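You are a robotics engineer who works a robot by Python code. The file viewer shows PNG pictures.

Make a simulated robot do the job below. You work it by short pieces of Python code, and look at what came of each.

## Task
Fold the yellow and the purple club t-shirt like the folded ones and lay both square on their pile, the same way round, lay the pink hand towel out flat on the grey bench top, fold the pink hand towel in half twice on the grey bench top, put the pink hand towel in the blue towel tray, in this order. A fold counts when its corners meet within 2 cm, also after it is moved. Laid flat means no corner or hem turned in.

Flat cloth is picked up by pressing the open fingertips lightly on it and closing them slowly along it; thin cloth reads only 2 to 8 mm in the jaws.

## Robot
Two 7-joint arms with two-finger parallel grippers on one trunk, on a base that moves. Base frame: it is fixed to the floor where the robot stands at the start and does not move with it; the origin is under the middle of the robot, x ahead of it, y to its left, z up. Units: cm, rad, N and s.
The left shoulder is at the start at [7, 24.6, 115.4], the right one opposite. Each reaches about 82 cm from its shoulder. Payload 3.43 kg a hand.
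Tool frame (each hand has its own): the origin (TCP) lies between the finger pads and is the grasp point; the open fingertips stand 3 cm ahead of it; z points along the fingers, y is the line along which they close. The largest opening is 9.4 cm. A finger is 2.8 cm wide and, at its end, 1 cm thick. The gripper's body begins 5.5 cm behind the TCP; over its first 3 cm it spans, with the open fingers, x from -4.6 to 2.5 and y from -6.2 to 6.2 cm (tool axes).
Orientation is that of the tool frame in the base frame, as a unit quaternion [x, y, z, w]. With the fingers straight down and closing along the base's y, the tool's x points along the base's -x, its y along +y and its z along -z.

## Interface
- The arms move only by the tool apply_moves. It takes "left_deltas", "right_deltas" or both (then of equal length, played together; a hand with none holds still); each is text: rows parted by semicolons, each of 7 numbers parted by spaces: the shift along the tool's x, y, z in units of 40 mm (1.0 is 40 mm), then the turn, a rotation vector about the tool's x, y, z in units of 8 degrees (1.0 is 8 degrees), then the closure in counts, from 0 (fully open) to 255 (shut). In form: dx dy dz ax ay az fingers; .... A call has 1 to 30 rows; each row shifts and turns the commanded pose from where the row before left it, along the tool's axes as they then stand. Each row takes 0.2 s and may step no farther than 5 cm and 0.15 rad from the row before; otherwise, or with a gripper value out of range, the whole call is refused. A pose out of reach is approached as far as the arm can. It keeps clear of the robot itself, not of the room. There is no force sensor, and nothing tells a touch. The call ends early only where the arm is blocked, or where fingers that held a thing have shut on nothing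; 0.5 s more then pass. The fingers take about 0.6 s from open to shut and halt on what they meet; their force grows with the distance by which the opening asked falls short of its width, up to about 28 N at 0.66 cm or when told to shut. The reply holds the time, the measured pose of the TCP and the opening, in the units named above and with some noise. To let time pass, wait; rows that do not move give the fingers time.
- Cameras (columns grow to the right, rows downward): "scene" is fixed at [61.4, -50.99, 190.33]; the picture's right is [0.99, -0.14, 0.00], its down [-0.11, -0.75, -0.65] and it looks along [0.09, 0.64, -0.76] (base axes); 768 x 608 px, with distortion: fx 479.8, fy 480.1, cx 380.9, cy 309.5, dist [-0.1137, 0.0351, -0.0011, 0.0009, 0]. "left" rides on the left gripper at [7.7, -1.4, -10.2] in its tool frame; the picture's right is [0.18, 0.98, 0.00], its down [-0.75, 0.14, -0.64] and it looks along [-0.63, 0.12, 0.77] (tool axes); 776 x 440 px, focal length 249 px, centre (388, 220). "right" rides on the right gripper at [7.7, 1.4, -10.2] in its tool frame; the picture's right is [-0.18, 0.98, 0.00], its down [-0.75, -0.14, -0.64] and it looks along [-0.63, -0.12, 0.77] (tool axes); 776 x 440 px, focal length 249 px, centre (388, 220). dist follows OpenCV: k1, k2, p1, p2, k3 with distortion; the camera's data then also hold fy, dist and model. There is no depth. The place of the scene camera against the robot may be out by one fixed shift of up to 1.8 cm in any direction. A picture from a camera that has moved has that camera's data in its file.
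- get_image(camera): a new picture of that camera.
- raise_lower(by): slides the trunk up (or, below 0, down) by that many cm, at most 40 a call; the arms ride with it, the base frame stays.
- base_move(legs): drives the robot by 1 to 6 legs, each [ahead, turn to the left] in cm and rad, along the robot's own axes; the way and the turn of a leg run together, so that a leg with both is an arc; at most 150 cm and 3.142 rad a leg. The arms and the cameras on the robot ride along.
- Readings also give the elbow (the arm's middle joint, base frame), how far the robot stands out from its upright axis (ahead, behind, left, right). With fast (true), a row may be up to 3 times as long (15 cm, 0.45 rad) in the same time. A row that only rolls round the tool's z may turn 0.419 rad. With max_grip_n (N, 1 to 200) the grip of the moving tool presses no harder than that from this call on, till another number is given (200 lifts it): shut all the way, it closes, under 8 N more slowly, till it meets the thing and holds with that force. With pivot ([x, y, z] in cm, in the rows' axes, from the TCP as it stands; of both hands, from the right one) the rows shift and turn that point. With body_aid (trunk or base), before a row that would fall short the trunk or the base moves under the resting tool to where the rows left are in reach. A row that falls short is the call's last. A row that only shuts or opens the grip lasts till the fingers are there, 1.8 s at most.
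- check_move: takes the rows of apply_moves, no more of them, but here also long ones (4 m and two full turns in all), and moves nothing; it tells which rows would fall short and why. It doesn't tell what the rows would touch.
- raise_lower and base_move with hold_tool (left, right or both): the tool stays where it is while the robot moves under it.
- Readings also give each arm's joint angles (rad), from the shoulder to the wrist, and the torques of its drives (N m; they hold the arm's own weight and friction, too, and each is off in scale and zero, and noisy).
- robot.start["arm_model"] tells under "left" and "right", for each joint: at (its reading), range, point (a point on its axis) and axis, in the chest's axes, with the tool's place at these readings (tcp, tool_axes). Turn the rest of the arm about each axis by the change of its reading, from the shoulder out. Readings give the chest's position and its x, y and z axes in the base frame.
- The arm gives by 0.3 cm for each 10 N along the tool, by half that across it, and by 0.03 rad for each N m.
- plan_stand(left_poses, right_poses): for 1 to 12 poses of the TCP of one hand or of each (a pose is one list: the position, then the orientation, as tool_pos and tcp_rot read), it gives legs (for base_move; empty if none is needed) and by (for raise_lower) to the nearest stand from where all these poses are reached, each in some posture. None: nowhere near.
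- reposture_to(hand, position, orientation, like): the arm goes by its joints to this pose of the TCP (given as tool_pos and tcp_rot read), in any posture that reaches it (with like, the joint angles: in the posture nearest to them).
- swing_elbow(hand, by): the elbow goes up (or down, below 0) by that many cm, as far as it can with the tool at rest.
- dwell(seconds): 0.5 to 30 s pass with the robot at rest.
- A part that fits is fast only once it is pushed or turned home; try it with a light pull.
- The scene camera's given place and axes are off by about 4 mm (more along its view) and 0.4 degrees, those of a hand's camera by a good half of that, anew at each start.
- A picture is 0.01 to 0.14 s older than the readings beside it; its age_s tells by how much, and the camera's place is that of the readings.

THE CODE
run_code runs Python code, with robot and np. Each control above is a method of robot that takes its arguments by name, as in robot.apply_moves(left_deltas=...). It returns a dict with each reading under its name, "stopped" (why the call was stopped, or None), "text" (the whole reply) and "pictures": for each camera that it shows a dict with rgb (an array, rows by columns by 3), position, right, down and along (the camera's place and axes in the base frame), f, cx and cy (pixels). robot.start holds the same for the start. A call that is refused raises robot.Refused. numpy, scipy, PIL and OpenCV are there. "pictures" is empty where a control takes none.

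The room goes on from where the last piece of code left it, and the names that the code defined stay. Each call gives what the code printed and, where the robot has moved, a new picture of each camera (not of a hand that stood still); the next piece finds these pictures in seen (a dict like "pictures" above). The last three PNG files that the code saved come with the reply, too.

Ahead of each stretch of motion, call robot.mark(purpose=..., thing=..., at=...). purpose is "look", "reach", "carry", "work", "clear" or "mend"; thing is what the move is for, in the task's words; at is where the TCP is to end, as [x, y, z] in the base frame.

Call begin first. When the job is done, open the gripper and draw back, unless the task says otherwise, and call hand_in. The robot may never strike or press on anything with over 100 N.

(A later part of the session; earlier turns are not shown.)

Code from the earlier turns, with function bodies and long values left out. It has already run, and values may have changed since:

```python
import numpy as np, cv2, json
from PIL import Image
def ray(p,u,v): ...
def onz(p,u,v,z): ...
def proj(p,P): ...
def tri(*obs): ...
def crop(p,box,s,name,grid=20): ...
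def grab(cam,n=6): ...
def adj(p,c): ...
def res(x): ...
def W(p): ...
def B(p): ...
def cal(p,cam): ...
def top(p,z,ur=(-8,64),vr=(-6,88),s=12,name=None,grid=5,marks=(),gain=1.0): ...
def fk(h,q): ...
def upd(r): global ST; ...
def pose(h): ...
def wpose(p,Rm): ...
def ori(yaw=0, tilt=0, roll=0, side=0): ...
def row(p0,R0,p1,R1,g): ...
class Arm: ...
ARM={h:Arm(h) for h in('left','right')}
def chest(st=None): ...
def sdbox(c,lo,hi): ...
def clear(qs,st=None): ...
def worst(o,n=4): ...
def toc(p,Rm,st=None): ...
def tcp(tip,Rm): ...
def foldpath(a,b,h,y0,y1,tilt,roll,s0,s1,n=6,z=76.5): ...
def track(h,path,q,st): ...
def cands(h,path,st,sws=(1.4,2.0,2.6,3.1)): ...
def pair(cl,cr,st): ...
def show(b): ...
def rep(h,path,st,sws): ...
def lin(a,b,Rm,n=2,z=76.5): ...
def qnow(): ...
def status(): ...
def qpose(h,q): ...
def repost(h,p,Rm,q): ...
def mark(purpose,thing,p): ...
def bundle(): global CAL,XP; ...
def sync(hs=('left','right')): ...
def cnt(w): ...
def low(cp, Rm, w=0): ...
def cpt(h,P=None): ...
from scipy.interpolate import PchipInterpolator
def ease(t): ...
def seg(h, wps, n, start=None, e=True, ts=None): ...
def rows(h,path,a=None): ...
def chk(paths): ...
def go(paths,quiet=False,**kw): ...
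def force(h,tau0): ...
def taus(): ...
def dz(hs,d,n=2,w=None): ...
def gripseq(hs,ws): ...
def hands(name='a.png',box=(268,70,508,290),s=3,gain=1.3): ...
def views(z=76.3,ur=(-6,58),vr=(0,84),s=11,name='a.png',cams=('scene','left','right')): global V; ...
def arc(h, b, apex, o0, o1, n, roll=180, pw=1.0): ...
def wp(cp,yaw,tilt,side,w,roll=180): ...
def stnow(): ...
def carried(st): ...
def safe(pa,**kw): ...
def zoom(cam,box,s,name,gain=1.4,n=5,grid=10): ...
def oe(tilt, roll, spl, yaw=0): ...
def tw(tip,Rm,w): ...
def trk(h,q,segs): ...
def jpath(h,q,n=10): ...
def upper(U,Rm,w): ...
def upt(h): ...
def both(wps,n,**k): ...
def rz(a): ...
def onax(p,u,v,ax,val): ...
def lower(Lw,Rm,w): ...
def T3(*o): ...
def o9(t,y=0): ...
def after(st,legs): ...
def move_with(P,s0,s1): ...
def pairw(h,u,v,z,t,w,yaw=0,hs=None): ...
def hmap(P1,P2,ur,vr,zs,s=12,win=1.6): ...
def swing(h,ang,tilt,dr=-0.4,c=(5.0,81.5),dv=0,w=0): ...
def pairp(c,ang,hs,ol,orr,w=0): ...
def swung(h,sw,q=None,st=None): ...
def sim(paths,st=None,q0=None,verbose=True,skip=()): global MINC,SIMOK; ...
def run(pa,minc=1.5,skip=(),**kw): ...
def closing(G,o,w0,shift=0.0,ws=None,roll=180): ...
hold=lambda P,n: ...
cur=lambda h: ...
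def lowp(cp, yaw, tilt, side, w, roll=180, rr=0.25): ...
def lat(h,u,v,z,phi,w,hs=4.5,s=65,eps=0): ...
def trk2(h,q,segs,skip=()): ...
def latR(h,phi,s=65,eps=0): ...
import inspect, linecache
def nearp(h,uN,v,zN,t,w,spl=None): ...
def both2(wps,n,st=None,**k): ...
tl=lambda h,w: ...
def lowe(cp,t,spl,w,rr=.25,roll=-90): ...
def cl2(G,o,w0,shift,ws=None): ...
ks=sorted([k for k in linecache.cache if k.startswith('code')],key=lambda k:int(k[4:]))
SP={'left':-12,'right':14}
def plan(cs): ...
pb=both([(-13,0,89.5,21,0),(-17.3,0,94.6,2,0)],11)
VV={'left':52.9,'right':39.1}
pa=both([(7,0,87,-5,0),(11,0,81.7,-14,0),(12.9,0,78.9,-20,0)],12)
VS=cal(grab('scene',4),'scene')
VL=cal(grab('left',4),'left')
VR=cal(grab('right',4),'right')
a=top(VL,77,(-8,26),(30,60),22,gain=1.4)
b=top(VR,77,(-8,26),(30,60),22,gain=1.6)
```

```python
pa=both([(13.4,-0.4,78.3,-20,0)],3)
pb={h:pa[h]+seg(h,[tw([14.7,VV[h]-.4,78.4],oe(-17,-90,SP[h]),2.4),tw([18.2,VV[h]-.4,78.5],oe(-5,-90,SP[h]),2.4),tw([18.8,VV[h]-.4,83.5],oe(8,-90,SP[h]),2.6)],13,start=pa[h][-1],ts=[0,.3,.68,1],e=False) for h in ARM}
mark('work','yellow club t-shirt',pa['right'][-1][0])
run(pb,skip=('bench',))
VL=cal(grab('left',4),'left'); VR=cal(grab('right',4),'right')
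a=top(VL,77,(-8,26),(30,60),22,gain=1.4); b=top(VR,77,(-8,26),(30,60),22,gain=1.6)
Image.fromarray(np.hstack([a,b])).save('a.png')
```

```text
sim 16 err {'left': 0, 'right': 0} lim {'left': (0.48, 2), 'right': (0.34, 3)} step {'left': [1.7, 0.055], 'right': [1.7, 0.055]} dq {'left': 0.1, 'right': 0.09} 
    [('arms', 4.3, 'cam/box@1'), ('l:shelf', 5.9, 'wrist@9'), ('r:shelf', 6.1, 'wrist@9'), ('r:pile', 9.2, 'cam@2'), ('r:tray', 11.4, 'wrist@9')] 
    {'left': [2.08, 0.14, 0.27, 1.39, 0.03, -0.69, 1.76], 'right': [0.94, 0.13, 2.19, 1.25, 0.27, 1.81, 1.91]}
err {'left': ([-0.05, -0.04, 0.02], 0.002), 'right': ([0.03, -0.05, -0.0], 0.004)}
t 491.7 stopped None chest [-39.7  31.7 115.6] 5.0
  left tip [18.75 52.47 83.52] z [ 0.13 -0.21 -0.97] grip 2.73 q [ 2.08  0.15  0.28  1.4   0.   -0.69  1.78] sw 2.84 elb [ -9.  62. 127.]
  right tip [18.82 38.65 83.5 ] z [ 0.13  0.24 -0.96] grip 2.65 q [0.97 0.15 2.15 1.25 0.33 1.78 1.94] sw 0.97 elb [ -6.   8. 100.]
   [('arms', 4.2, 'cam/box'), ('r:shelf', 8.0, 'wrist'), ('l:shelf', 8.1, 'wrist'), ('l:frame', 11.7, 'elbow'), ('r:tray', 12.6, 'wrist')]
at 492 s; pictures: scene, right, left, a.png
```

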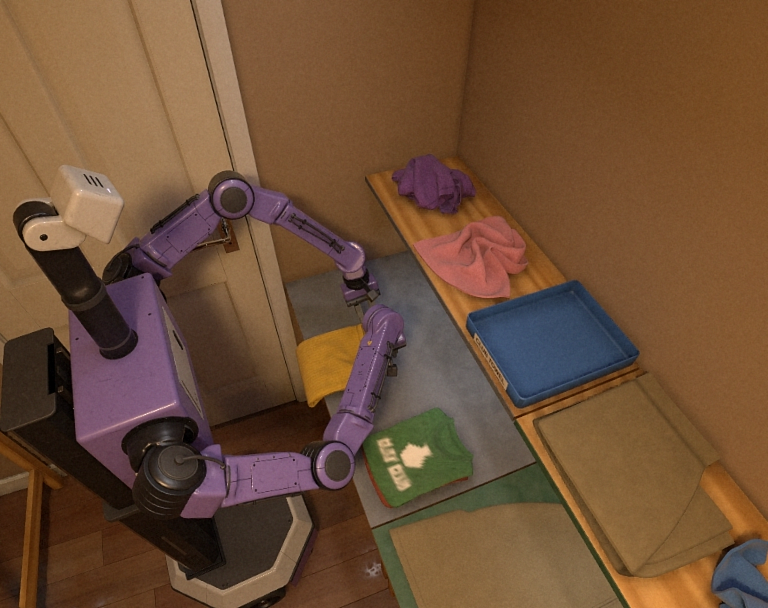

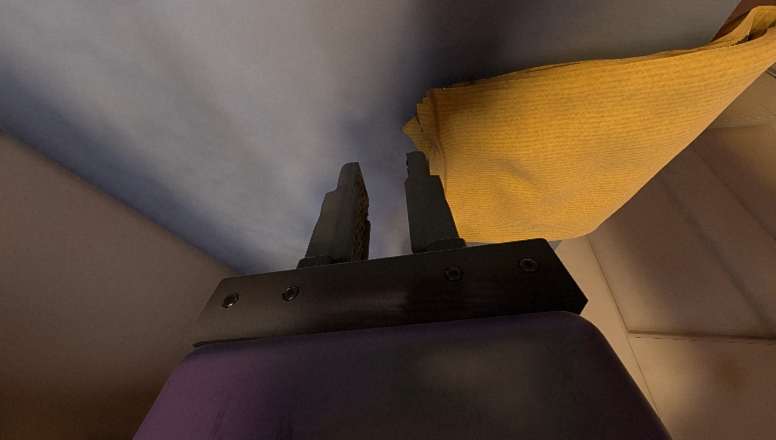

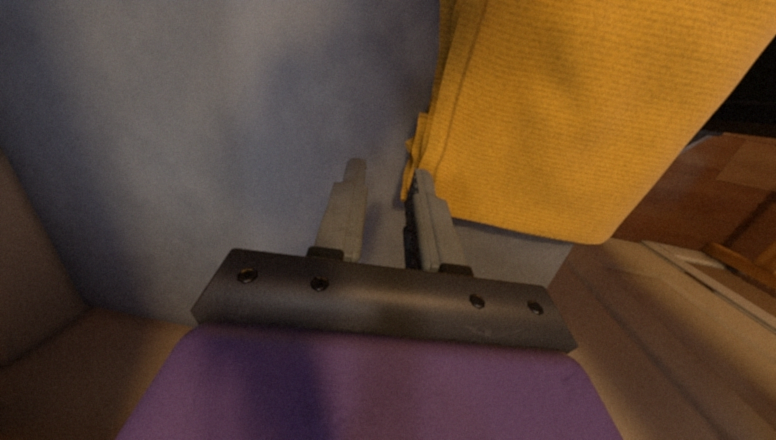

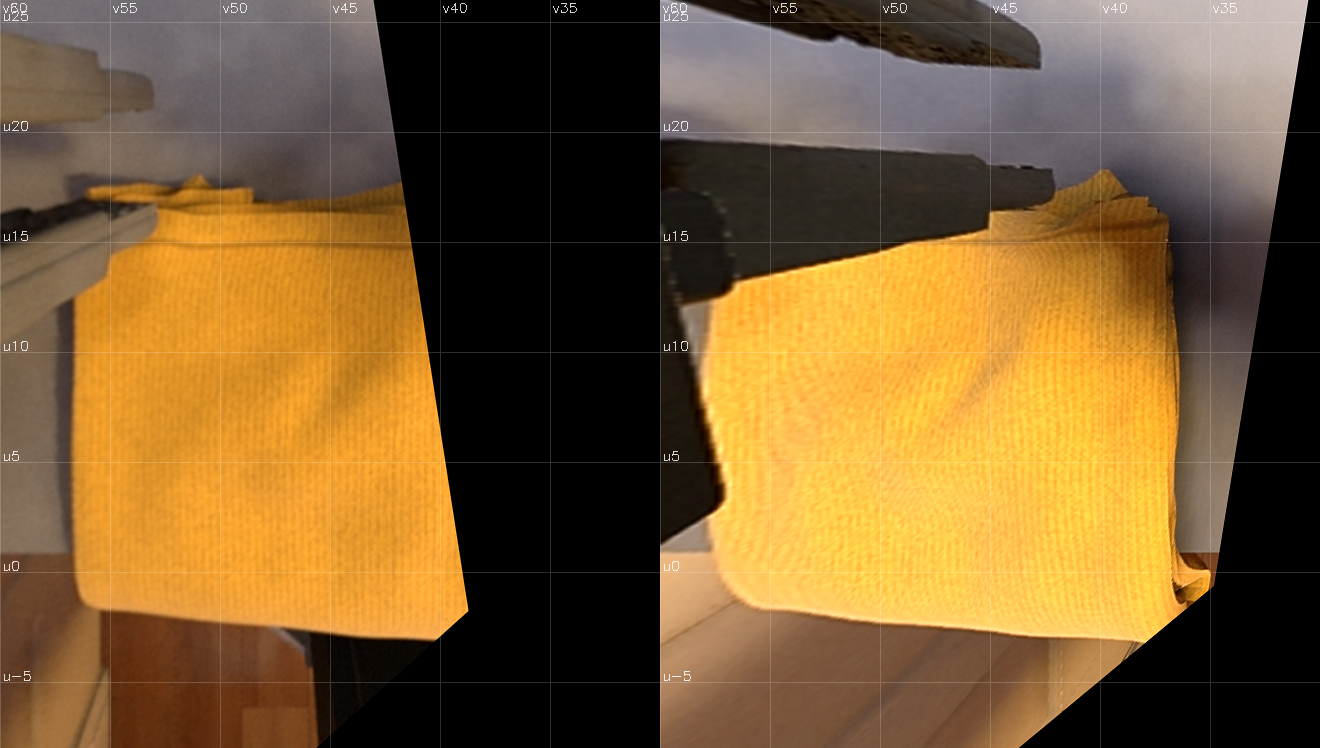

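```python
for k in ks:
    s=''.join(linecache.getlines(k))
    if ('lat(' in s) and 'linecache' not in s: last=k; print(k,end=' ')
print(); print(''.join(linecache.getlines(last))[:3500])
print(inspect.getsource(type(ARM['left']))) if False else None
print({h:(ARM[h].lo.round(2),ARM[h].hi.round(2)) for h in ARM})
```

```text
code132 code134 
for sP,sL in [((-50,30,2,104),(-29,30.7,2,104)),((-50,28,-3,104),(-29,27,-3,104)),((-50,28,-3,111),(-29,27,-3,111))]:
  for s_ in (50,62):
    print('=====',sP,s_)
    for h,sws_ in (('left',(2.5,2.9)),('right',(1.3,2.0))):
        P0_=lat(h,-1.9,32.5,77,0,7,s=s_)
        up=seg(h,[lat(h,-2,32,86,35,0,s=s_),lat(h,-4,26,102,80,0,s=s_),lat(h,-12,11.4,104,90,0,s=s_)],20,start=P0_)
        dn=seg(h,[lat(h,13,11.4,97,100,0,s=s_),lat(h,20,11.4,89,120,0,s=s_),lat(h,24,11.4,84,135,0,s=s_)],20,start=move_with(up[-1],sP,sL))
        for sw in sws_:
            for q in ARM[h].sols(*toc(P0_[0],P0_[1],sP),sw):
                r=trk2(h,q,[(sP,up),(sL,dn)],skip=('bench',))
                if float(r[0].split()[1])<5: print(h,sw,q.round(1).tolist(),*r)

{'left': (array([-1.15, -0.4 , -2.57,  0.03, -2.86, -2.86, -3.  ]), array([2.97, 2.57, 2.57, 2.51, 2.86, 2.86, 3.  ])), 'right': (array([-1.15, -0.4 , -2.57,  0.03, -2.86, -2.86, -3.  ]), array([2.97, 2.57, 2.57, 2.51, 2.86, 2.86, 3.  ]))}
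at 492 s; pictures: none, as the robot has not moved
```

```python
s0=stnow()
def fpaths(h,sP,sL,s_=62,hang=(-7,30,102),vc=32.5):
    P0_=lat(h,-1.9,vc,77,0,7,s=s_)
    up=seg(h,[lat(h,-1,vc,86,35,0,s=s_),lat(h,-2,vc,96,70,0,s=s_),lat(h,*hang,90,0,s=s_)],14,start=P0_)
    dn=seg(h,[lat(h,5,11.4,102,92,0,s=s_),lat(h,11,11.4,96,104,0,s=s_),lat(h,19,11.4,89,120,0,s=s_),lat(h,23.3,11.4,83.5,135,0,s=s_)],18,start=move_with(up[-1],sP,sL))
    return P0_,up,dn
for l1,l2,z in [([-10,-.15],[20.5,-.15],108),([-10,-.15],[20.5,-.15],115),([-8,-.15],[18.5,-.25],111)]:
    sP=after(s0,[l1])[:3]+(z,); sL=after(sP,[l2]); print('=====',np.round(sP,1),np.round(sL,1))
    for h,sws_ in (('left',(2.6,2.9)),('right',(1.5,2.0))):
        P0_,up,dn=fpaths(h,sP,sL); print(h,'hang after base',(dn[0][0]+3*dn[0][1][:,2]).round(0))
        for sw in sws_:
            for q in ARM[h].sols(*toc(P0_[0],P0_[1],sP),sw):
                r=trk2(h,q,[(sP,up),(sL,dn)],skip=('bench',))
                if float(r[0].split()[1])<3: print(h,sw,q.round(1).tolist(),*r)
```

```text
===== [-49.7  31.6  -3.6 108. ] [-29.4  28.7 -12.2 108. ]
left hang after base [ 12.  24. 102.]
left 2.6 [1.7, 0.5, 0.3, 1.9, 2.1, -1.5, -1.3] err 0.0 lim j1 0.00 |j6|min 0.66 dq 0.33 [('l:handle', 2.0, 'elbow@1'), ('l:shelf', 3.3, 'fa2@29'), ('l:pile', 3.4, 'body-@32')] [1.9, 0.1, 0.3, 1.3, 1.4, -1.3, 2.0]
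left 2.9 [1.8, 0.3, 0.1, 1.9, 2.4, -1.8, -1.2] err 0.0 lim j1 0.00 |j6|min 0.68 dq 0.29 [('l:shelf', 3.3, 'fa2@29'), ('l:pile', 3.4, 'body-@32'), ('l:tray', 7.0, 'cam@26')] [1.9, 0.1, 0.3, 1.3, 1.4, -1.3, 2.0]
right hang after base [ 11.  15. 102.]
right 1.5 [0.8, 0.9, 1.6, 1.8, 0.8, -0.5, -1.2] err 0.2 lim j1 0.06 |j6|min 0.19 dq 0.31 [('r:pile', 3.2, 'body+@32'), ('r:shelf', 5.0, 'wrist@26'), ('r:tray', 7.2, 'cam@26')] [1.4, 0.1, 0.6, 0.3, 1.3, -2.4, 2.8]
right 2.0 [1.3, 0.7, 0.9, 1.8, 1.5, -0.9, -1.5] err 0.2 lim j1 0.06 |j6|min 0.39 dq 0.39 [('r:pile', 3.2, 'body+@32'), ('r:shelf', 5.0, 'wrist@26'), ('r:tray', 7.2, 'cam@26')] [1.4, 0.1, 0.6, 0.3, 1.3, -2.4, 2.8]
===== [-49.7  31.6  -3.6 115. ] [-29.4  28.7 -12.2 115. ]
left hang after base [ 12.  24. 102.]
left 2.6 [1.4, 0.5, 0.4, 1.6, 2.1, -1.5, -1.3] err 0.0 lim j4 0.09 |j6|min 0.67 dq 0.31 [('l:shelf', 2.6, 'fa2@29'), ('l:handle', 3.3, 'elbow@1'), ('l:pile', 3.4, 'body-@32')] [1.7, 0.1, 0.3, 1.1, 1.4, -1.4, 1.9]
left 2.9 [1.5, 0.2, 0.1, 1.6, 2.4, -1.8, -1.1] err 0.0 lim j4 0.09 |j6|min 0.94 dq 0.26 [('l:shelf', 2.7, 'fa2@29'), ('l:pile', 3.4, 'body-@32'), ('l:tray', 7.0, 'cam@26')] [1.7, 0.0, 0.2, 1.1, 1.6, -1.4, 1.9]
right hang after base [ 11.  15. 102.]
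right 1.5 [0.7, 0.7, 1.6, 1.5, 0.7, -0.7, -1.1] err 2.7 lim j4 0.02 |j6|min 0.25 dq 0.58 [('r:pile', 3.9, 'body+@32'), ('r:shelf', 5.0, 'wrist@26'), ('r:tray', 7.2, 'cam@26')] [1.2, 0.1, 0.7, 0.1, 1.2, -2.4, 2.7]
===== [-47.7  31.6  -3.6 111. ] [-29.5  28.1 -17.9 111. ]
left hang after base [  9.  20. 102.]
left 2.6 [1.6, 0.5, 0.3, 1.8, 2.1, -1.5, -1.4] err 0.0 lim j4 0.00 |j6|min 0.70 dq 0.33 [('l:shelf', 2.0, 'fa1@32'), ('l:handle', 2.2, 'elbow@1'), ('l:pile', 3.4, 'body-@32')] [1.9, 0.2, 0.2, 1.4, 1.4, -1.3, 1.9]
left 2.9 [1.6, 0.3, 0.1, 1.8, 2.5, -1.8, -1.2] err 0.0 lim j1 0.00 |j6|min 0.72 dq 0.28 [('l:shelf', 2.0, 'fa1@32'), ('l:pile', 3.4, 'body-@32'), ('l:tray', 7.0, 'cam@26')] [1.9, 0.2, 0.2, 1.4, 1.4, -1.3, 1.9]
right hang after base [  8.  11. 102.]
at 492 s; pictures: none, as the robot has not moved
```

```python
C0=np.array([6.5,46.2]); R0_=200
def spinp(c,z,roll,tilt=0,side=0,w=9.4): return tw([c[0],c[1],z],ori(0,tilt,roll,side),w)
pl=seg('left',[spinp([12,49],85,235,3,-5,6),spinp(C0,80,R0_),spinp(C0,77.0,R0_)],16,ts=[0,.42,.8,1])
pr=seg('right',[tw([12,29,91],oe(10,-90,20),4),tw([4,19,97],oe(25,-90,25),6)],16)
q1=sim({'left':pl,'right':pr},skip=('bench',))
def spinpath(z,C0=C0,CE=(4.8,32.5),tot=180,n=44):
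    ts=np.array([0,.17,.45,.75,1]); cs_=np.array([C0,[14.5,45],[16,42],[14.5,37.5],CE]); an=[0,8,85,172,180]
    t=np.linspace(0,1,n+1)[1:]; t=.8*t+.2*ease(t); c=PchipInterpolator(ts,cs_)(t); a=PchipInterpolator(ts,np.array(an)*tot/180)(t)
    return [spinp(ci,z,R0_+ai) for ci,ai in zip(c,a)]
ps=spinpath(77.0); q2=sim({'left':ps},None,q1,skip=('bench',))
```

```text
sim 16 err {'left': 0.01, 'right': 0} lim {'left': (0.0, 2), 'right': (0.0, 3)} step {'left': [2.0, 0.134], 'right': [2.4, 0.042]} dq {'left': 0.12, 'right': 0.12} 
    [('arms', 4.8, 'cam/box@0'), ('l:shelf', 8.3, 'wrist@0'), ('r:shelf', 8.4, 'wrist@0'), ('l:frame', 12.1, 'elbow@0'), ('r:tray', 12.3, 'wrist@2')] 
    {'left': [2.17, -0.4, 0.1, 1.7, 0.45, -0.51, 2.93], 'right': [0.58, 1.29, 2.57, 2.48, 0.86, 1.41, 2.23]}
sim 44 err {'left': 0.01} lim {'left': (0.0, 2)} step {'left': [1.2, 0.16]} dq {'left': 0.13} 
    [('l:pile', 8.3, 'body-@43'), ('arms', 9.3, 'wrist/f-@43'), ('l:shelf', 10.1, 'wrist@19'), ('l:chest', 13.5, 'elbow@0'), ('l:handle', 15.9, 'sh@0')] 
    {'left': [2.01, -0.28, 0.56, 1.52, -0.52, -0.72, 0.85]}
at 492 s; pictures: none, as the robot has not moved
```

```python
R0_=210
pl=seg('left',[spinp([12,49],85,240,3,-5,6),spinp(C0,80,R0_),spinp(C0,77.05,R0_)],16,ts=[0,.42,.78,1])
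pr=seg('right',[tw([14,30,90],oe(12,-90,16),4),tw([9,20,95],oe(20,-90,15),6)],16)
mark('work','yellow club t-shirt',pl[-1][0])
run({'left':pl,'right':pr},skip=('bench',))
VS=cal(grab('scene',3),'scene'); top(VS,77,(-12,36),(15,70),14,'a.png',gain=1.3)
```

```text
sim 16 err {'left': 0.01, 'right': 0} lim {'left': (0.02, 2), 'right': (0.12, 3)} step {'left': [2.2, 0.122], 'right': [2.0, 0.022]} dq {'left': 0.11, 'right': 0.08} 
    [('arms', 4.6, 'cam/box@0'), ('r:shelf', 8.3, 'wrist@0'), ('l:shelf', 8.3, 'wrist@0'), ('l:frame', 12.1, 'elbow@0'), ('r:tray', 12.4, 'wrist@2')] 
    {'left': [2.17, -0.39, 0.11, 1.7, 0.41, -0.51, 2.79], 'right': [0.73, 0.91, 2.45, 2.23, 0.46, 1.92, 1.99]}
err {'left': ([-0.05, -0.05, 0.11], 0.005), 'right': ([-0.07, -0.01, -0.0], 0.001)}
t 495.4 stopped None chest [-39.8  31.6 115.4] 5.0
  left tip [ 6.45 46.15 77.16] z [ 0.  0. -1.] grip 9.39 q [ 2.17 -0.34  0.14  1.7   0.29 -0.5   2.88] sw -2.97 elb [-10.  49. 128.]
  right tip [ 8.93 19.99 95.  ] z [ 0.33  0.26 -0.91] grip 5.87 q [0.96 1.03 2.2  2.23 0.65 1.73 2.15] sw 1.29 elb [-14. -14. 107.]
   [('l:bench', 9.0, 'body-'), ('l:chest', 14.0, 'elbow'), ('l:handle', 15.9, 'sh'), ('r:shelf', 17.7, 'body-'), ('l:shelf', 18.6, 'wrist')]
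at 495 s; pictures: scene, right, left, a.png
```

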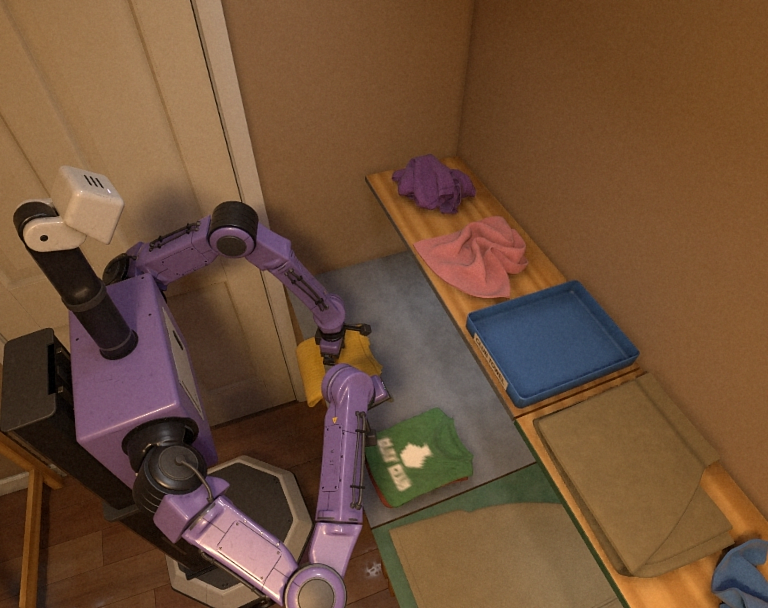

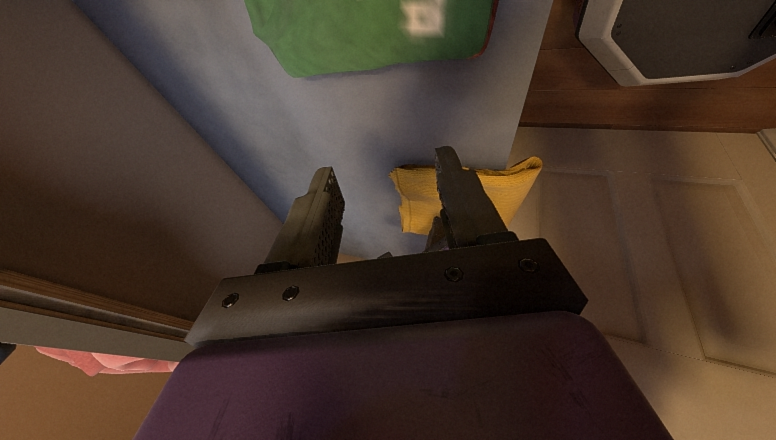

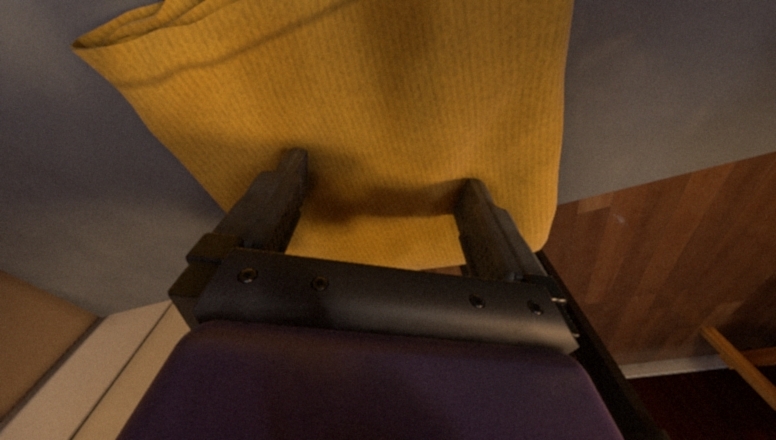

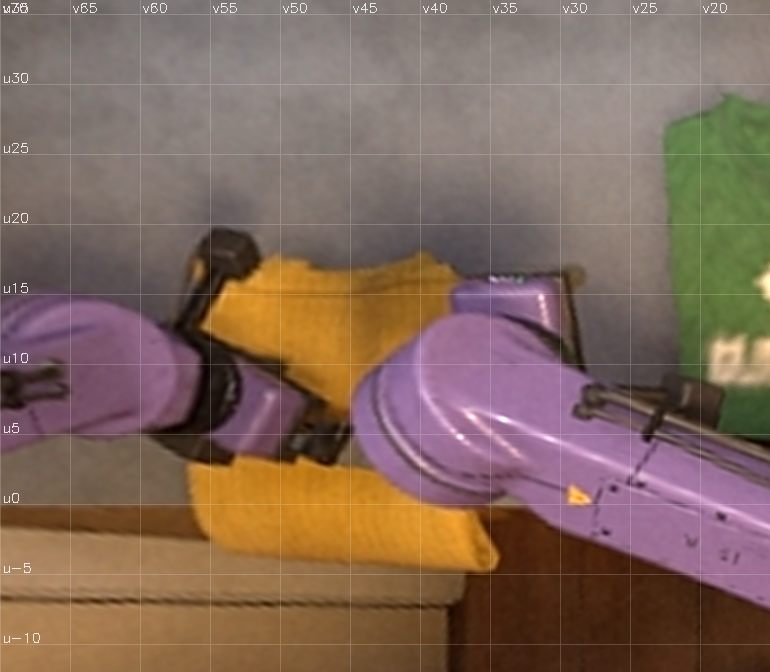

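```python
ps=spinpath(77.0,n=50); sim({'left':ps},skip=('bench',))
mark('work','yellow club t-shirt',ps[-1][0])
run({'left':ps[:22]},skip=('bench',))
VS=cal(grab('scene',3),'scene'); top(VS,77,(-12,36),(15,70),14,'a.png',gain=1.3)
```

```text
sim 50 err {'left': 0.01} lim {'left': (0.06, 2)} step {'left': [1.1, 0.141]} dq {'left': 0.11} 
    [('arms', 6.7, 'wrist/body+@49'), ('l:pile', 8.3, 'body-@49'), ('l:shelf', 10.1, 'wrist@22'), ('l:chest', 14.1, 'elbow@0'), ('l:handle', 15.9, 'sh@0')] 
    {'left': [1.96, -0.21, 0.62, 1.52, -0.66, -0.79, 0.77]}
sim 22 err {'left': 0.01} lim {'left': (0.06, 2)} step {'left': [1.1, 0.129]} dq {'left': 0.1} 
    [('l:shelf', 10.1, 'wrist@21'), ('l:chest', 14.1, 'elbow@0'), ('l:pile', 14.6, 'cam@21'), ('l:handle', 15.9, 'sh@0'), ('arms', 16.1, 'cam/f-@21')] 
    {'left': [1.88, -0.21, 0.31, 1.16, -0.11, -0.88, 1.9]}
err {'left': ([-0.02, 0.0, 0.13], 0.005)}
t 500.4 stopped None chest [-39.7  31.6 115.5] 5.0
  left tip [15.96 42.2  77.13] z [-0. -0. -1.] grip 9.39 q [ 1.89 -0.22  0.29  1.16 -0.08 -0.88  1.89] sw 3.02 elb [ -7.  52. 122.]
  right tip [ 8.97 20.   94.97] z [ 0.33  0.26 -0.91] grip 5.87 q [0.96 1.03 2.2  2.23 0.65 1.73 2.15] sw 1.29 elb [-14. -14. 107.]
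   [('l:bench', 8.9, 'body-'), ('l:shelf', 10.0, 'wrist'), ('l:pile', 14.7, 'cam'), ('l:handle', 15.9, 'sh'), ('arms', 16.0, 'cam/f-')]
at 501 s; pictures: scene, left, a.png
```

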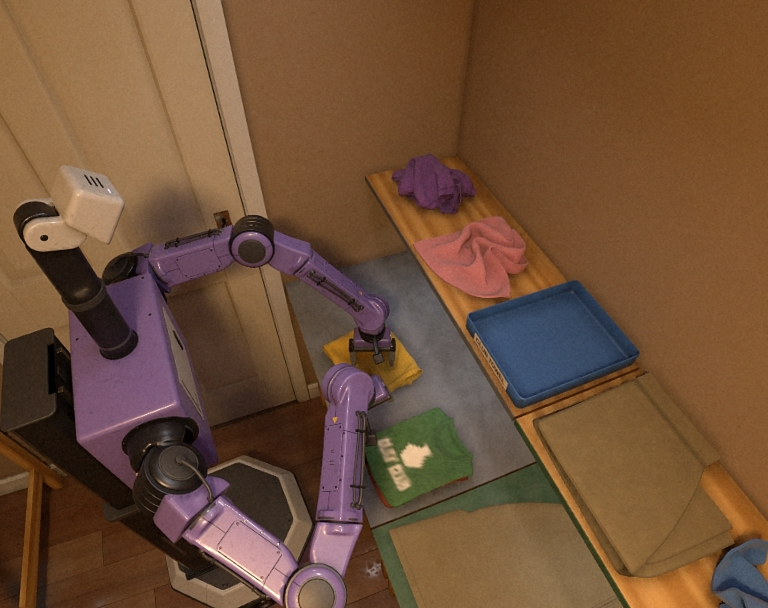

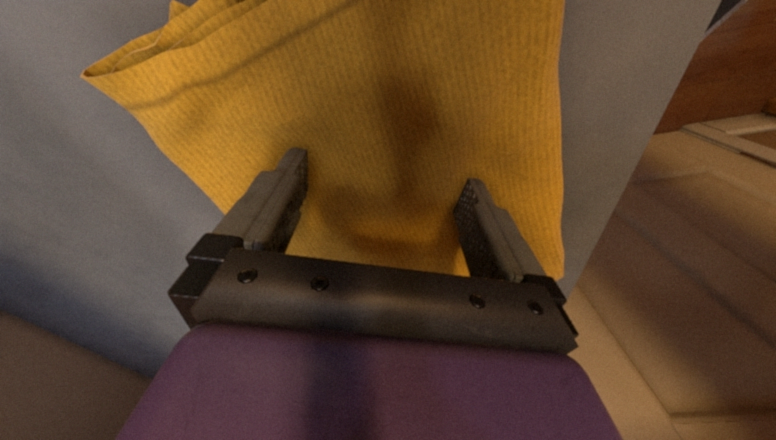

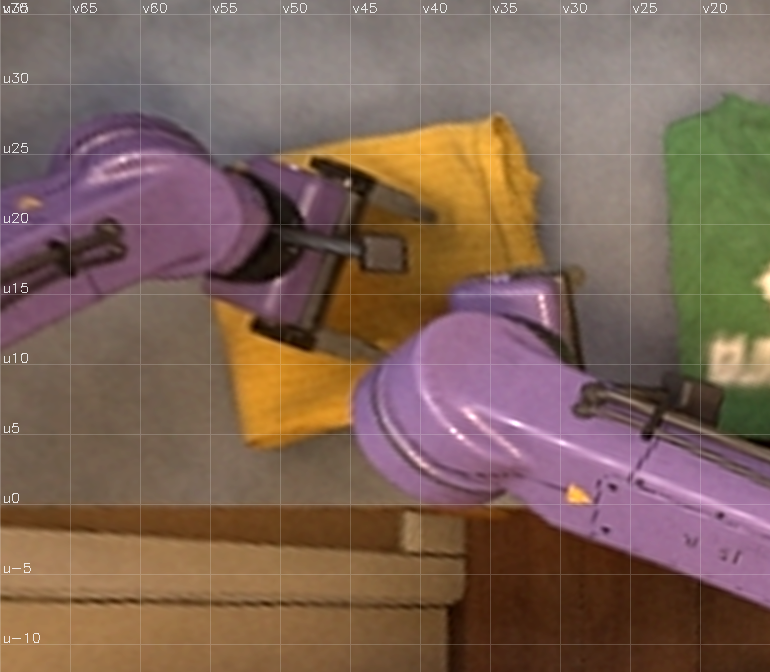

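```python
ps2=spinpath(77.0,CE=(4.0,32.6),n=50)
run({'left':ps2[22:]},skip=('bench',))
VS=cal(grab('scene',3),'scene'); top(VS,77,(-12,36),(10,60),16,'a.png',gain=1.3)
```

```text
sim 28 err {'left': 0.01} lim {'left': (0.18, 2)} step {'left': [1.0, 0.141]} dq {'left': 0.11} 
    [('arms', 6.6, 'wrist/body+@27'), ('l:pile', 8.4, 'body-@27'), ('l:shelf', 10.1, 'wrist@0'), ('l:chest', 15.4, 'elbow@27'), ('l:handle', 15.9, 'sh@27')] 
    {'left': [1.99, -0.23, 0.61, 1.56, -0.64, -0.75, 0.77]}
err {'left': ([0.04, 0.03, 0.12], 0.006)}
t 506.6 stopped None chest [-39.7  31.6 115.5] 5.0
  left tip [ 4.05 32.64 77.12] z [ 0.01  0.   -1.  ] grip 9.39 q [ 1.99 -0.22  0.61  1.56 -0.66 -0.76  0.79] sw 2.81 elb [ -8.  51. 124.]
  right tip [ 8.98 20.   94.96] z [ 0.33  0.26 -0.91] grip 5.87 q [0.96 1.03 2.2  2.23 0.65 1.73 2.15] sw 1.29 elb [-14. -14. 107.]
   [('arms', 6.5, 'wrist/body+'), ('l:pile', 8.5, 'body-'), ('l:bench', 8.9, 'body-'), ('l:chest', 15.4, 'elbow'), ('l:handle', 15.9, 'sh')]
at 507 s; pictures: scene, left, a.png
```

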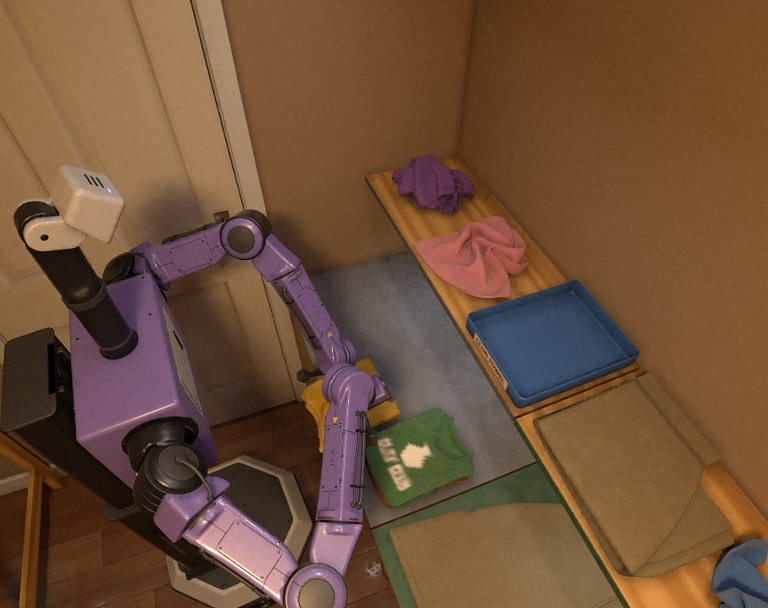

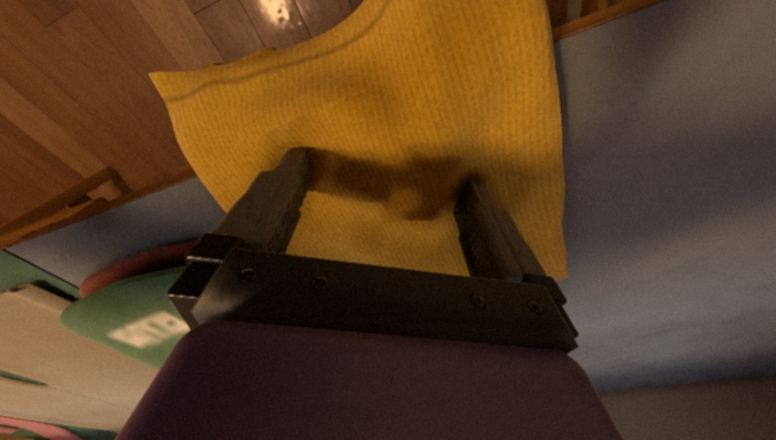

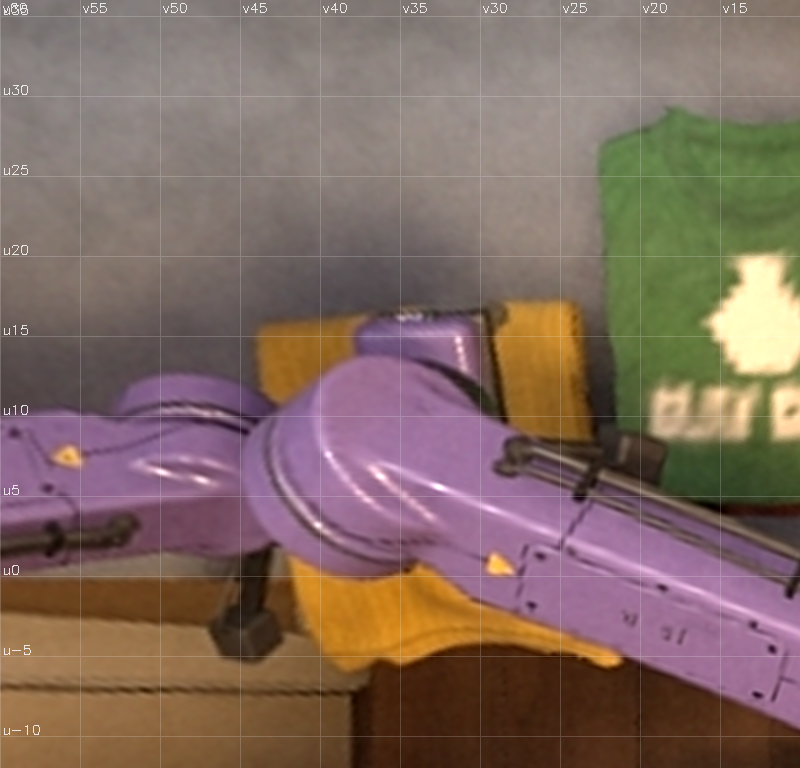

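```python
pl=seg('left',[spinp([4.0,32.6],77.0,R0_+184)],2)+seg('left',[spinp([4.0,32.6],81,R0_+182),tw([4,37,90],ori(0,0,372,-28),9)],10,start=spinp([4.0,32.6],77.0,R0_+184))
q1=sim({'left':pl},skip=('bench',))
s0=stnow(); sP=after(s0,[[-10,-.15]])[:3]+(108,); print(np.round(sP,1))
cs={'left':move_with(pl[-1],s0,sP),'right':move_with(cur('right'),s0,sP)}; print({h:(cs[h][0]+3*cs[h][1][:,2]).round(1) for h in ARM}); print(worst(clear(q1,sP),5))
PL=lat('left',-5,32.6+8,76,0,9.4,s=62); PR=lat('right',-5,32.6-8,76,0,9.4,s=62)
pl2=seg('left',[PL],18,start=cs['left']); q2=sim({'left':pl2},sP,q1)
pl3=seg('left',[lat('left',-1.9,32.6,76,0,9.4,s=62)],8,start=PL); q3=sim({'left':pl3},sP,q2)
for sw in(1.8,2.0,2.2):
    for q in ARM['right'].sols(*toc(PR[0],PR[1],sP),sw): print(sw,q.round(2),worst(clear({'left':q2['left'],'right':q},sP),3))
```

```text
sim 12 err {'left': 0} lim {'left': (0.19, 2)} step {'left': [1.9, 0.097]} dq {'left': 0.1} 
    [('l:frame', 4.8, 'elbow@11'), ('arms', 5.9, 'wrist/body+@3'), ('l:wall', 6.6, 'elbow@11'), ('l:pile', 8.4, 'body-@0'), ('l:handle', 14.0, 'ua1@11')] 
    {'left': [2.16, 0.45, 0.74, 1.93, -0.54, -0.63, 0.63]}
[-49.7  31.5  -3.6 108. ]
{'left': array([-5.7, 30.3, 82.5]), 'right': array([-3.3, 12.7, 87.5])}
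[('l:frame', 10.4, 'elbow'), ('l:wall', 11.2, 'elbow'), ('l:handle', 11.3, 'ua2'), ('l:bench', 12.0, 'body+'), ('arms', 15.0, 'body-/body+')]
sim 18 err {'left': 0.01} lim {'left': (0.42, 4)} step {'left': [1.4, 0.096]} dq {'left': 0.24} 
    [('l:handle', -6.6, 'elbow@8'), ('l:wall', -6.1, 'elbow@13'), ('l:frame', 4.4, 'elbow@5'), ('l:bench', 4.5, 'body+@11'), ('arms', 15.6, 'body-/body+@0')] 
    {'left': [0.4, 1.26, 1.87, 1.87, 0.74, -0.8, -1.06]}
sim 8 err {'left': 0} lim {'left': (0.65, 4)} step {'left': [1.4, 0]} dq {'left': 0.04} 
    [('l:wall', -5.7, 'elbow@0'), ('l:handle', 0.1, 'elbow@7'), ('l:bench', 2.9, 'body+@7'), ('l:frame', 9.4, 'fa2@0'), ('r:pile', 17.3, 'body-@0')] 
    {'left': [0.48, 1.03, 1.88, 1.82, 0.7, -0.57, -1.16]}
1.8 [ 1.03  1.05  1.22  1.8   1.01 -0.81 -1.2 ] [('l:wall', -5.8, 'elbow'), ('l:handle', 1.8, 'elbow'), ('l:bench', 6.0, 'body+')]
1.8 [ 1.03  1.05  1.22  1.8  -2.55  0.81  1.52] [('l:wall', -5.8, 'elbow'), ('l:handle', 1.8, 'elbow'), ('l:bench', 6.0, 'body+')]
2.0 [ 1.3   0.96  0.88  1.8   1.28 -0.95 -1.29] [('l:wall', -5.8, 'elbow'), ('l:handle', 1.8, 'elbow'), ('l:bench', 6.0, 'body+')]
2.0 [ 1.3   0.96  0.88  1.8  -2.36  0.95  1.35] [('l:wall', -5.8, 'elbow'), ('l:handle', 1.8, 'elbow'), ('l:bench', 6.0, 'body+')]
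2.2 [ 1.49  0.84  0.62  1.8   1.52 -1.11 -1.32] [('l:wall', -5.8, 'elbow'), ('l:handle', 1.8, 'elbow'), ('l:bench', 6.0, 'body+')]
2.2 [ 1.49  0.84  0.62  1.8  -2.22  1.11  1.22] [('l:wall', -5.8, 'elbow'), ('l:handle', 1.8, 'elbow'), ('l:bench', 6.0, 'body+')]
at 507 s; pictures: none, as the robot has not moved
```

```python
pl=seg('left',[spinp([4.0,32.6],77.0,R0_+184)],2)+seg('left',[spinp([4.0,32.6],81,R0_+183),tw([3,40,92],ori(0,0,380,-8),9.4)],9,start=spinp([4.0,32.6],77.0,R0_+184))
mark('clear','yellow club t-shirt',pl[-1][0])
run({'left':pl},skip=('bench',),quiet=True)
mark('reach','yellow club t-shirt',[-3,40,76])
upd(robot.base_move(legs=[[-10,-.15]])); upd(robot.raise_lower(by=-7.5)); upd(robot.dwell(seconds=0.5)); sync(); status()
VS=cal(grab('scene',4),'scene'); top(VS,77,(-12,36),(10,60),16,'a.png',gain=1.3)
PL=lat('left',-8,32.6+7,78,0,9.4,s=62); PR=lat('right',-8,32.6-7,78,0,9.4,s=62)
for h,P,sws in(('left',PL,(2.8,3.0)),('right',PR,(1.8,2.0))):
  for sw in sws:
    for q in ARM[h].sols(*toc(P[0],P[1]),sw):
        if q[5]<0: print(h,sw,q.round(2)); jpath(h,q)
```

```text
sim 11 err {'left': 0} lim {'left': (0.19, 2)} step {'left': [2.5, 0.049]} dq {'left': 0.07} 
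    [('arms', 5.8, 'wrist/box@4'), ('l:pile', 8.4, 'body-@0'), ('l:frame', 10.8, 'elbow@10'), ('l:wall', 12.5, 'elbow@10'), ('l:chest', 15.5, 'elbow@3')] 
    {'left': [2.37, 0.24, 0.68, 1.94, -0.52, -0.86, 0.76]}
t 514.0 stopped None chest [-49.8  31.5 108. ] -3.8
  left tip [-6.37 33.21 84.54] z [-0.02 -0.14 -0.99] grip 9.39 q [ 2.37  0.24  0.68  1.94 -0.51 -0.86  0.76] sw 2.66 elb [-19.  59. 127.]
  right tip [-3.49 12.53 87.53] z [ 0.36  0.21 -0.91] grip 5.87 q [0.96 1.03 2.2  2.23 0.65 1.73 2.14] sw 1.29 elb [-31. -18. 100.]
   [('arms', 13.6, 'body-/box'), ('l:handle', 16.1, 'ua1'), ('l:bench', 16.3, 'body+'), ('l:frame', 16.6, 'elbow'), ('l:wall', 17.0, 'elbow')]
left 2.8 [ 1.81  0.57 -0.    2.01  2.13 -1.74 -1.28]
jpath [('l:handle', 0.8, 'elbow@1.0'), ('l:frame', 5.6, 'elbow@1.0'), ('l:wall', 6.5, 'elbow@1.0'), ('l:bench', 7.7, 'wrist@0.7')] [[-17.0, 36.0, 81.0], [-21.0, 35.0, 83.0], [-16.0, 35.0, 84.0]]
left 3.0 [ 1.8   0.39 -0.09  2.01  2.36 -1.96 -1.16]
jpath [('l:handle', 4.9, 'elbow@1.0'), ('l:bench', 7.7, 'wrist@0.7'), ('l:frame', 9.3, 'elbow@1.0'), ('l:wall', 10.9, 'elbow@1.0')] [[-19.0, 37.0, 81.0], [-23.0, 35.0, 84.0], [-16.0, 35.0, 84.0]]
right 1.8 [ 1.09  1.11  1.15  1.95  1.07 -0.77 -1.32]
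jpath [('r:bench', 5.0, 'body+@0.7'), ('r:pile', 5.7, 'body+@0.6'), ('arms', 9.6, 'body-/body-@0.3'), ('r:chest', 15.7, 'cam@1.0')] [[-0.0, 17.0, 83.0], [-0.0, 21.0, 80.0], [-3.0, 23.0, 78.0]]
right 2.0 [ 1.38  1.01  0.8   1.95  1.34 -0.92 -1.4 ]
jpath [('r:bench', 5.4, 'body+@0.7'), ('r:pile', 6.6, 'body+@0.6'), ('arms', 7.8, 'body-/body-@0.3'), ('r:chest', 15.7, 'cam@1.0')] [[-1.0, 20.0, 83.0], [-2.0, 25.0, 79.0], [-5.0, 25.0, 78.0]]
at 514 s; pictures: scene, right, left, a.png
```

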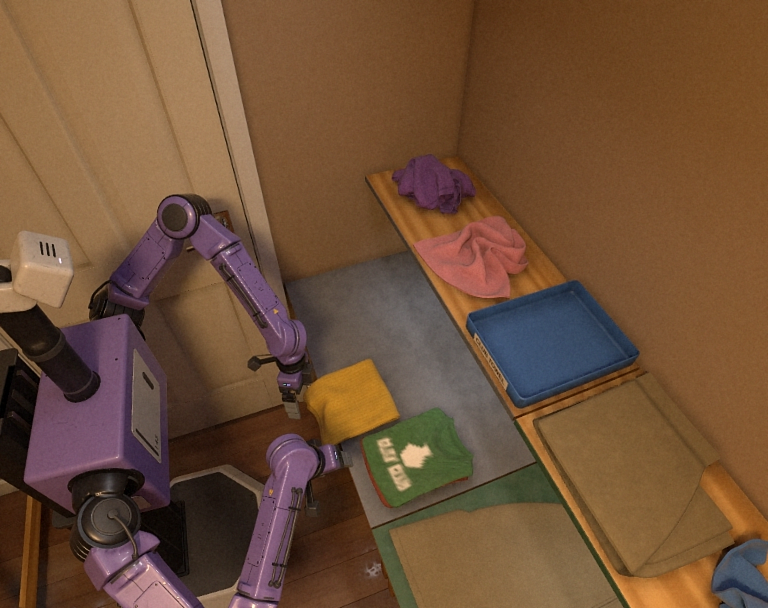

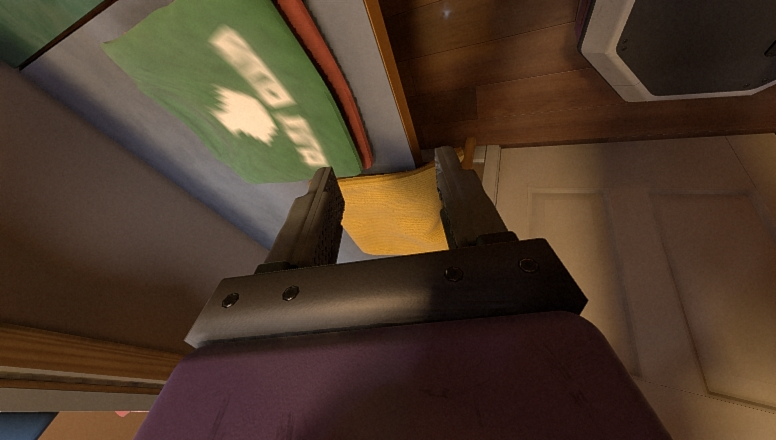

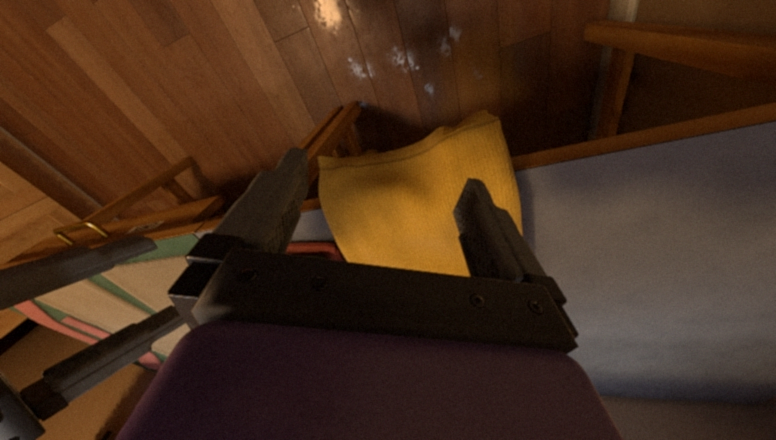

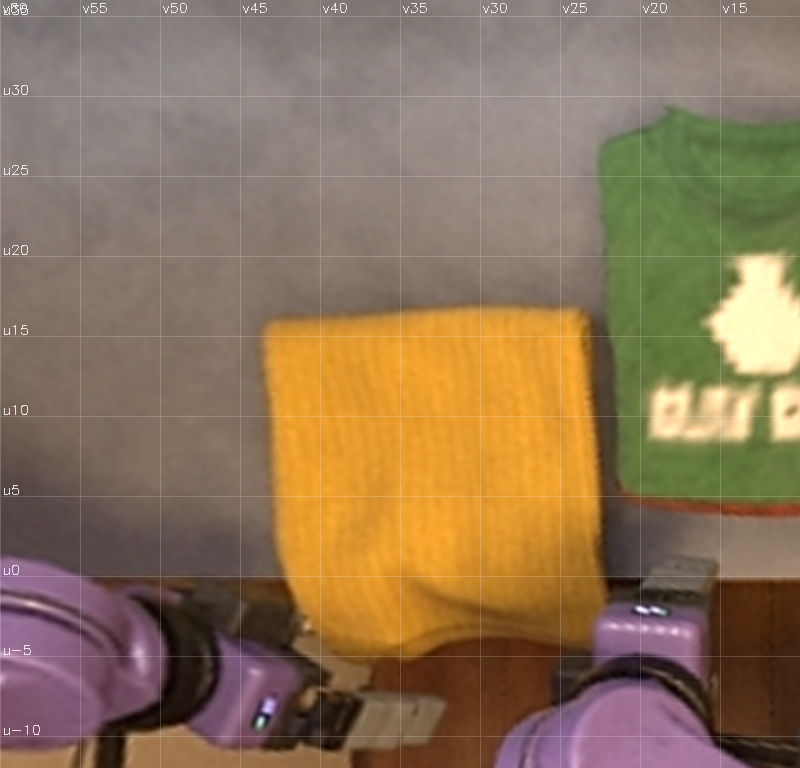

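```python
PL=lat('left',-10,32.6+4,78,0,9.4,s=62); PR=lat('right',-12,32.6-5,81,0,9.4,s=62)
QQ={}
for h,P,sws in(('left',PL,(3.0,3.1)),('right',PR,(1.9,2.1))):
  for sw in sws:
    for q in ARM[h].sols(*toc(P[0],P[1]),sw):
        if q[5]<0: print(h,sw,q.round(2)); jpath(h,q); QQ[h,sw]=q
sP=stnow(); sL=after(sP,[[20.5,-.15]])
for (h,sw),q in QQ.items():
    P0_,up,dn=fpaths(h,sP,sL,hang=(-5,30,102)); ap=seg(h,[P0_],8,start={'left':PL,'right':PR}[h])
    print(h,sw,*trk2(h,q,[(sP,ap)],skip=())); print('   ',*trk2(h,q,[(sP,ap+up),(sL,dn)],skip=('bench',)))
```

```text
left 3.0 [ 1.77  0.32 -0.05  2.08  2.45 -1.99 -1.23]
jpath [('l:handle', 6.7, 'elbow@1.0'), ('l:bench', 8.9, 'wrist@0.6'), ('l:frame', 11.3, 'elbow@1.0'), ('l:chest', 11.7, 'cam@0.9')] [[-20.0, 37.0, 81.0], [-25.0, 34.0, 85.0], [-19.0, 33.0, 85.0]]
left 3.1 [ 1.77  0.23 -0.08  2.08  2.58 -2.1  -1.14]
jpath [('l:bench', 8.9, 'wrist@0.6'), ('l:handle', 9.0, 'elbow@1.0'), ('l:chest', 11.6, 'cam@0.9'), ('arms', 13.6, 'body-/box@0.0')] [[-21.0, 37.0, 81.0], [-26.0, 34.0, 85.0], [-19.0, 33.0, 85.0]]
right 1.9 [ 1.38  1.12  0.82  2.15  1.35 -0.8  -1.58]
jpath [('arms', 7.2, 'f-/f-@0.4'), ('r:bench', 8.7, 'body+@0.6'), ('r:pile', 9.9, 'body+@0.5'), ('r:chest', 11.6, 'cam@1.0')] [[-3.0, 20.0, 83.0], [-6.0, 25.0, 80.0], [-9.0, 26.0, 80.0]]
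right 2.1 [ 1.61  0.97  0.54  2.15  1.58 -0.98 -1.6 ]
jpath [('arms', 4.8, 'f-/f-@0.4'), ('r:bench', 9.5, 'body+@0.6'), ('r:pile', 11.0, 'body+@0.5'), ('r:chest', 11.6, 'cam@1.0')] [[-4.0, 22.0, 83.0], [-8.0, 28.0, 81.0], [-11.0, 29.0, 80.0]]
left 3.0 err 0.0 lim j5 0.36 |j6|min 1.82 dq 0.04 [('l:bench', 2.9, 'body+@8'), ('l:handle', 6.9, 'elbow@1'), ('l:frame', 11.5, 'elbow@1')] [1.8, 0.2, 0.1, 1.8, 2.5, -1.8, -1.1]
    err 0.0 lim j1 0.00 |j6|min 0.68 dq 0.27 [('l:shelf', 3.3, 'fa2@37'), ('l:pile', 3.4, 'body-@40'), ('l:handle', 6.9, 'elbow@1')] [1.9, 0.1, 0.3, 1.3, 1.4, -1.4, 2.0]
left 3.1 err 0.0 lim j5 0.24 |j6|min 1.92 dq 0.04 [('l:bench', 2.9, 'body+@8'), ('l:handle', 9.3, 'elbow@1'), ('l:chest', 12.2, 'cam@1')] [1.8, 0.1, 0.0, 1.8, 2.6, -1.9, -1.0]
    err 0.0 lim j1 0.00 |j6|min 0.69 dq 0.38 [('l:shelf', 3.3, 'fa2@37'), ('l:pile', 3.4, 'body-@40'), ('l:tray', 7.0, 'cam@34')] [1.9, 0.1, 0.3, 1.3, 1.4, -1.4, 2.0]
right 1.9 err 0.0 lim j4 0.39 |j6|min 0.80 dq 0.07 [('r:bench', 2.9, 'body-@8'), ('r:pile', 6.9, 'body+@8'), ('r:chest', 12.3, 'cam@1')] [1.3, 0.7, 1.0, 1.7, 1.5, -0.8, -1.4]
    err 0.8 lim j1 0.07 |j6|min 0.37 dq 0.38 [('r:pile', 3.3, 'body+@40'), ('r:shelf', 5.0, 'wrist@34'), ('r:tray', 7.2, 'cam@34')] [1.4, 0.1, 0.7, 0.2, 1.3, -2.5, 2.8]
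right 2.1 err 0.0 lim j4 0.39 |j6|min 0.99 dq 0.07 [('r:bench', 2.9, 'body-@8'), ('r:pile', 6.9, 'body+@8'), ('r:chest', 12.3, 'cam@1')] [1.4, 0.6, 0.8, 1.7, 1.7, -1.0, -1.4]
    err 2.3 lim j1 0.07 |j6|min 0.49 dq 0.39 [('r:pile', 3.3, 'body+@40'), ('r:shelf', 5.0, 'wrist@34'), ('r:tray', 7.2, 'cam@34')] [1.4, 0.1, 0.6, 0.2, 1.3, -2.4, 2.8]
at 514 s; pictures: none, as the robot has not moved
```

```python
mark('reach','yellow club t-shirt',PL[0])
repost('left',PL[0],PL[1],QQ['left',3.0]); sync(['left']); status()
if jpath('right',QQ['right',1.9])>3:
    mark('reach','yellow club t-shirt',PR[0]); repost('right',PR[0],PR[1],QQ['right',1.9]); sync(['right']); status()
VL=cal(grab('left',4),'left'); VR=cal(grab('right',4),'right')
```

```text
t 517.8 stopped None chest [-49.8  31.5 107.9] -3.8
  left tip [-9.99 41.08 77.98] z [ 0.47 -0.88 -0.  ] grip 9.39 q [ 1.78  0.39 -0.02  2.08  2.37 -1.91 -1.28] sw 2.93 elb [-14.  65. 111.]
  right tip [-3.47 12.51 87.5 ] z [ 0.36  0.21 -0.91] grip 5.87 q [0.96 1.03 2.2  2.23 0.65 1.73 2.14] sw 1.29 elb [-31. -18. 100.]
   [('l:handle', 5.0, 'elbow'), ('l:frame', 9.7, 'elbow'), ('l:bench', 11.0, 'body+'), ('l:wall', 11.4, 'elbow'), ('l:chest', 11.7, 'cam')]
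jpath [('r:bench', 8.6, 'body+@0.6'), ('r:pile', 9.8, 'body+@0.5'), ('r:chest', 11.6, 'cam@1.0'), ('arms', 20.4, 'f-/f-@0.6')] [[-3.0, 20.0, 83.0], [-6.0, 25.0, 80.0], [-9.0, 26.0, 80.0]]
t 522.1 stopped None chest [-49.8  31.5 108. ] -3.8
  left tip [-10.    41.07  77.99] z [ 0.47 -0.88  0.  ] grip 9.39 q [ 1.78  0.39 -0.02  2.08  2.37 -1.91 -1.28] sw 2.93 elb [-14.  65. 111.]
  right tip [-11.99  23.12  81.  ] z [0.47 0.88 0.  ] grip 5.87 q [ 1.38  1.11  0.81  2.15  1.35 -0.8  -1.57] sw 1.91 elb [-32. -19. 103.]
   [('l:handle', 5.0, 'elbow'), ('l:frame', 9.7, 'elbow'), ('l:bench', 11.0, 'body+'), ('l:wall', 11.3, 'elbow'), ('r:chest', 11.6, 'cam')]
at 522 s; pictures: scene, right, left
```

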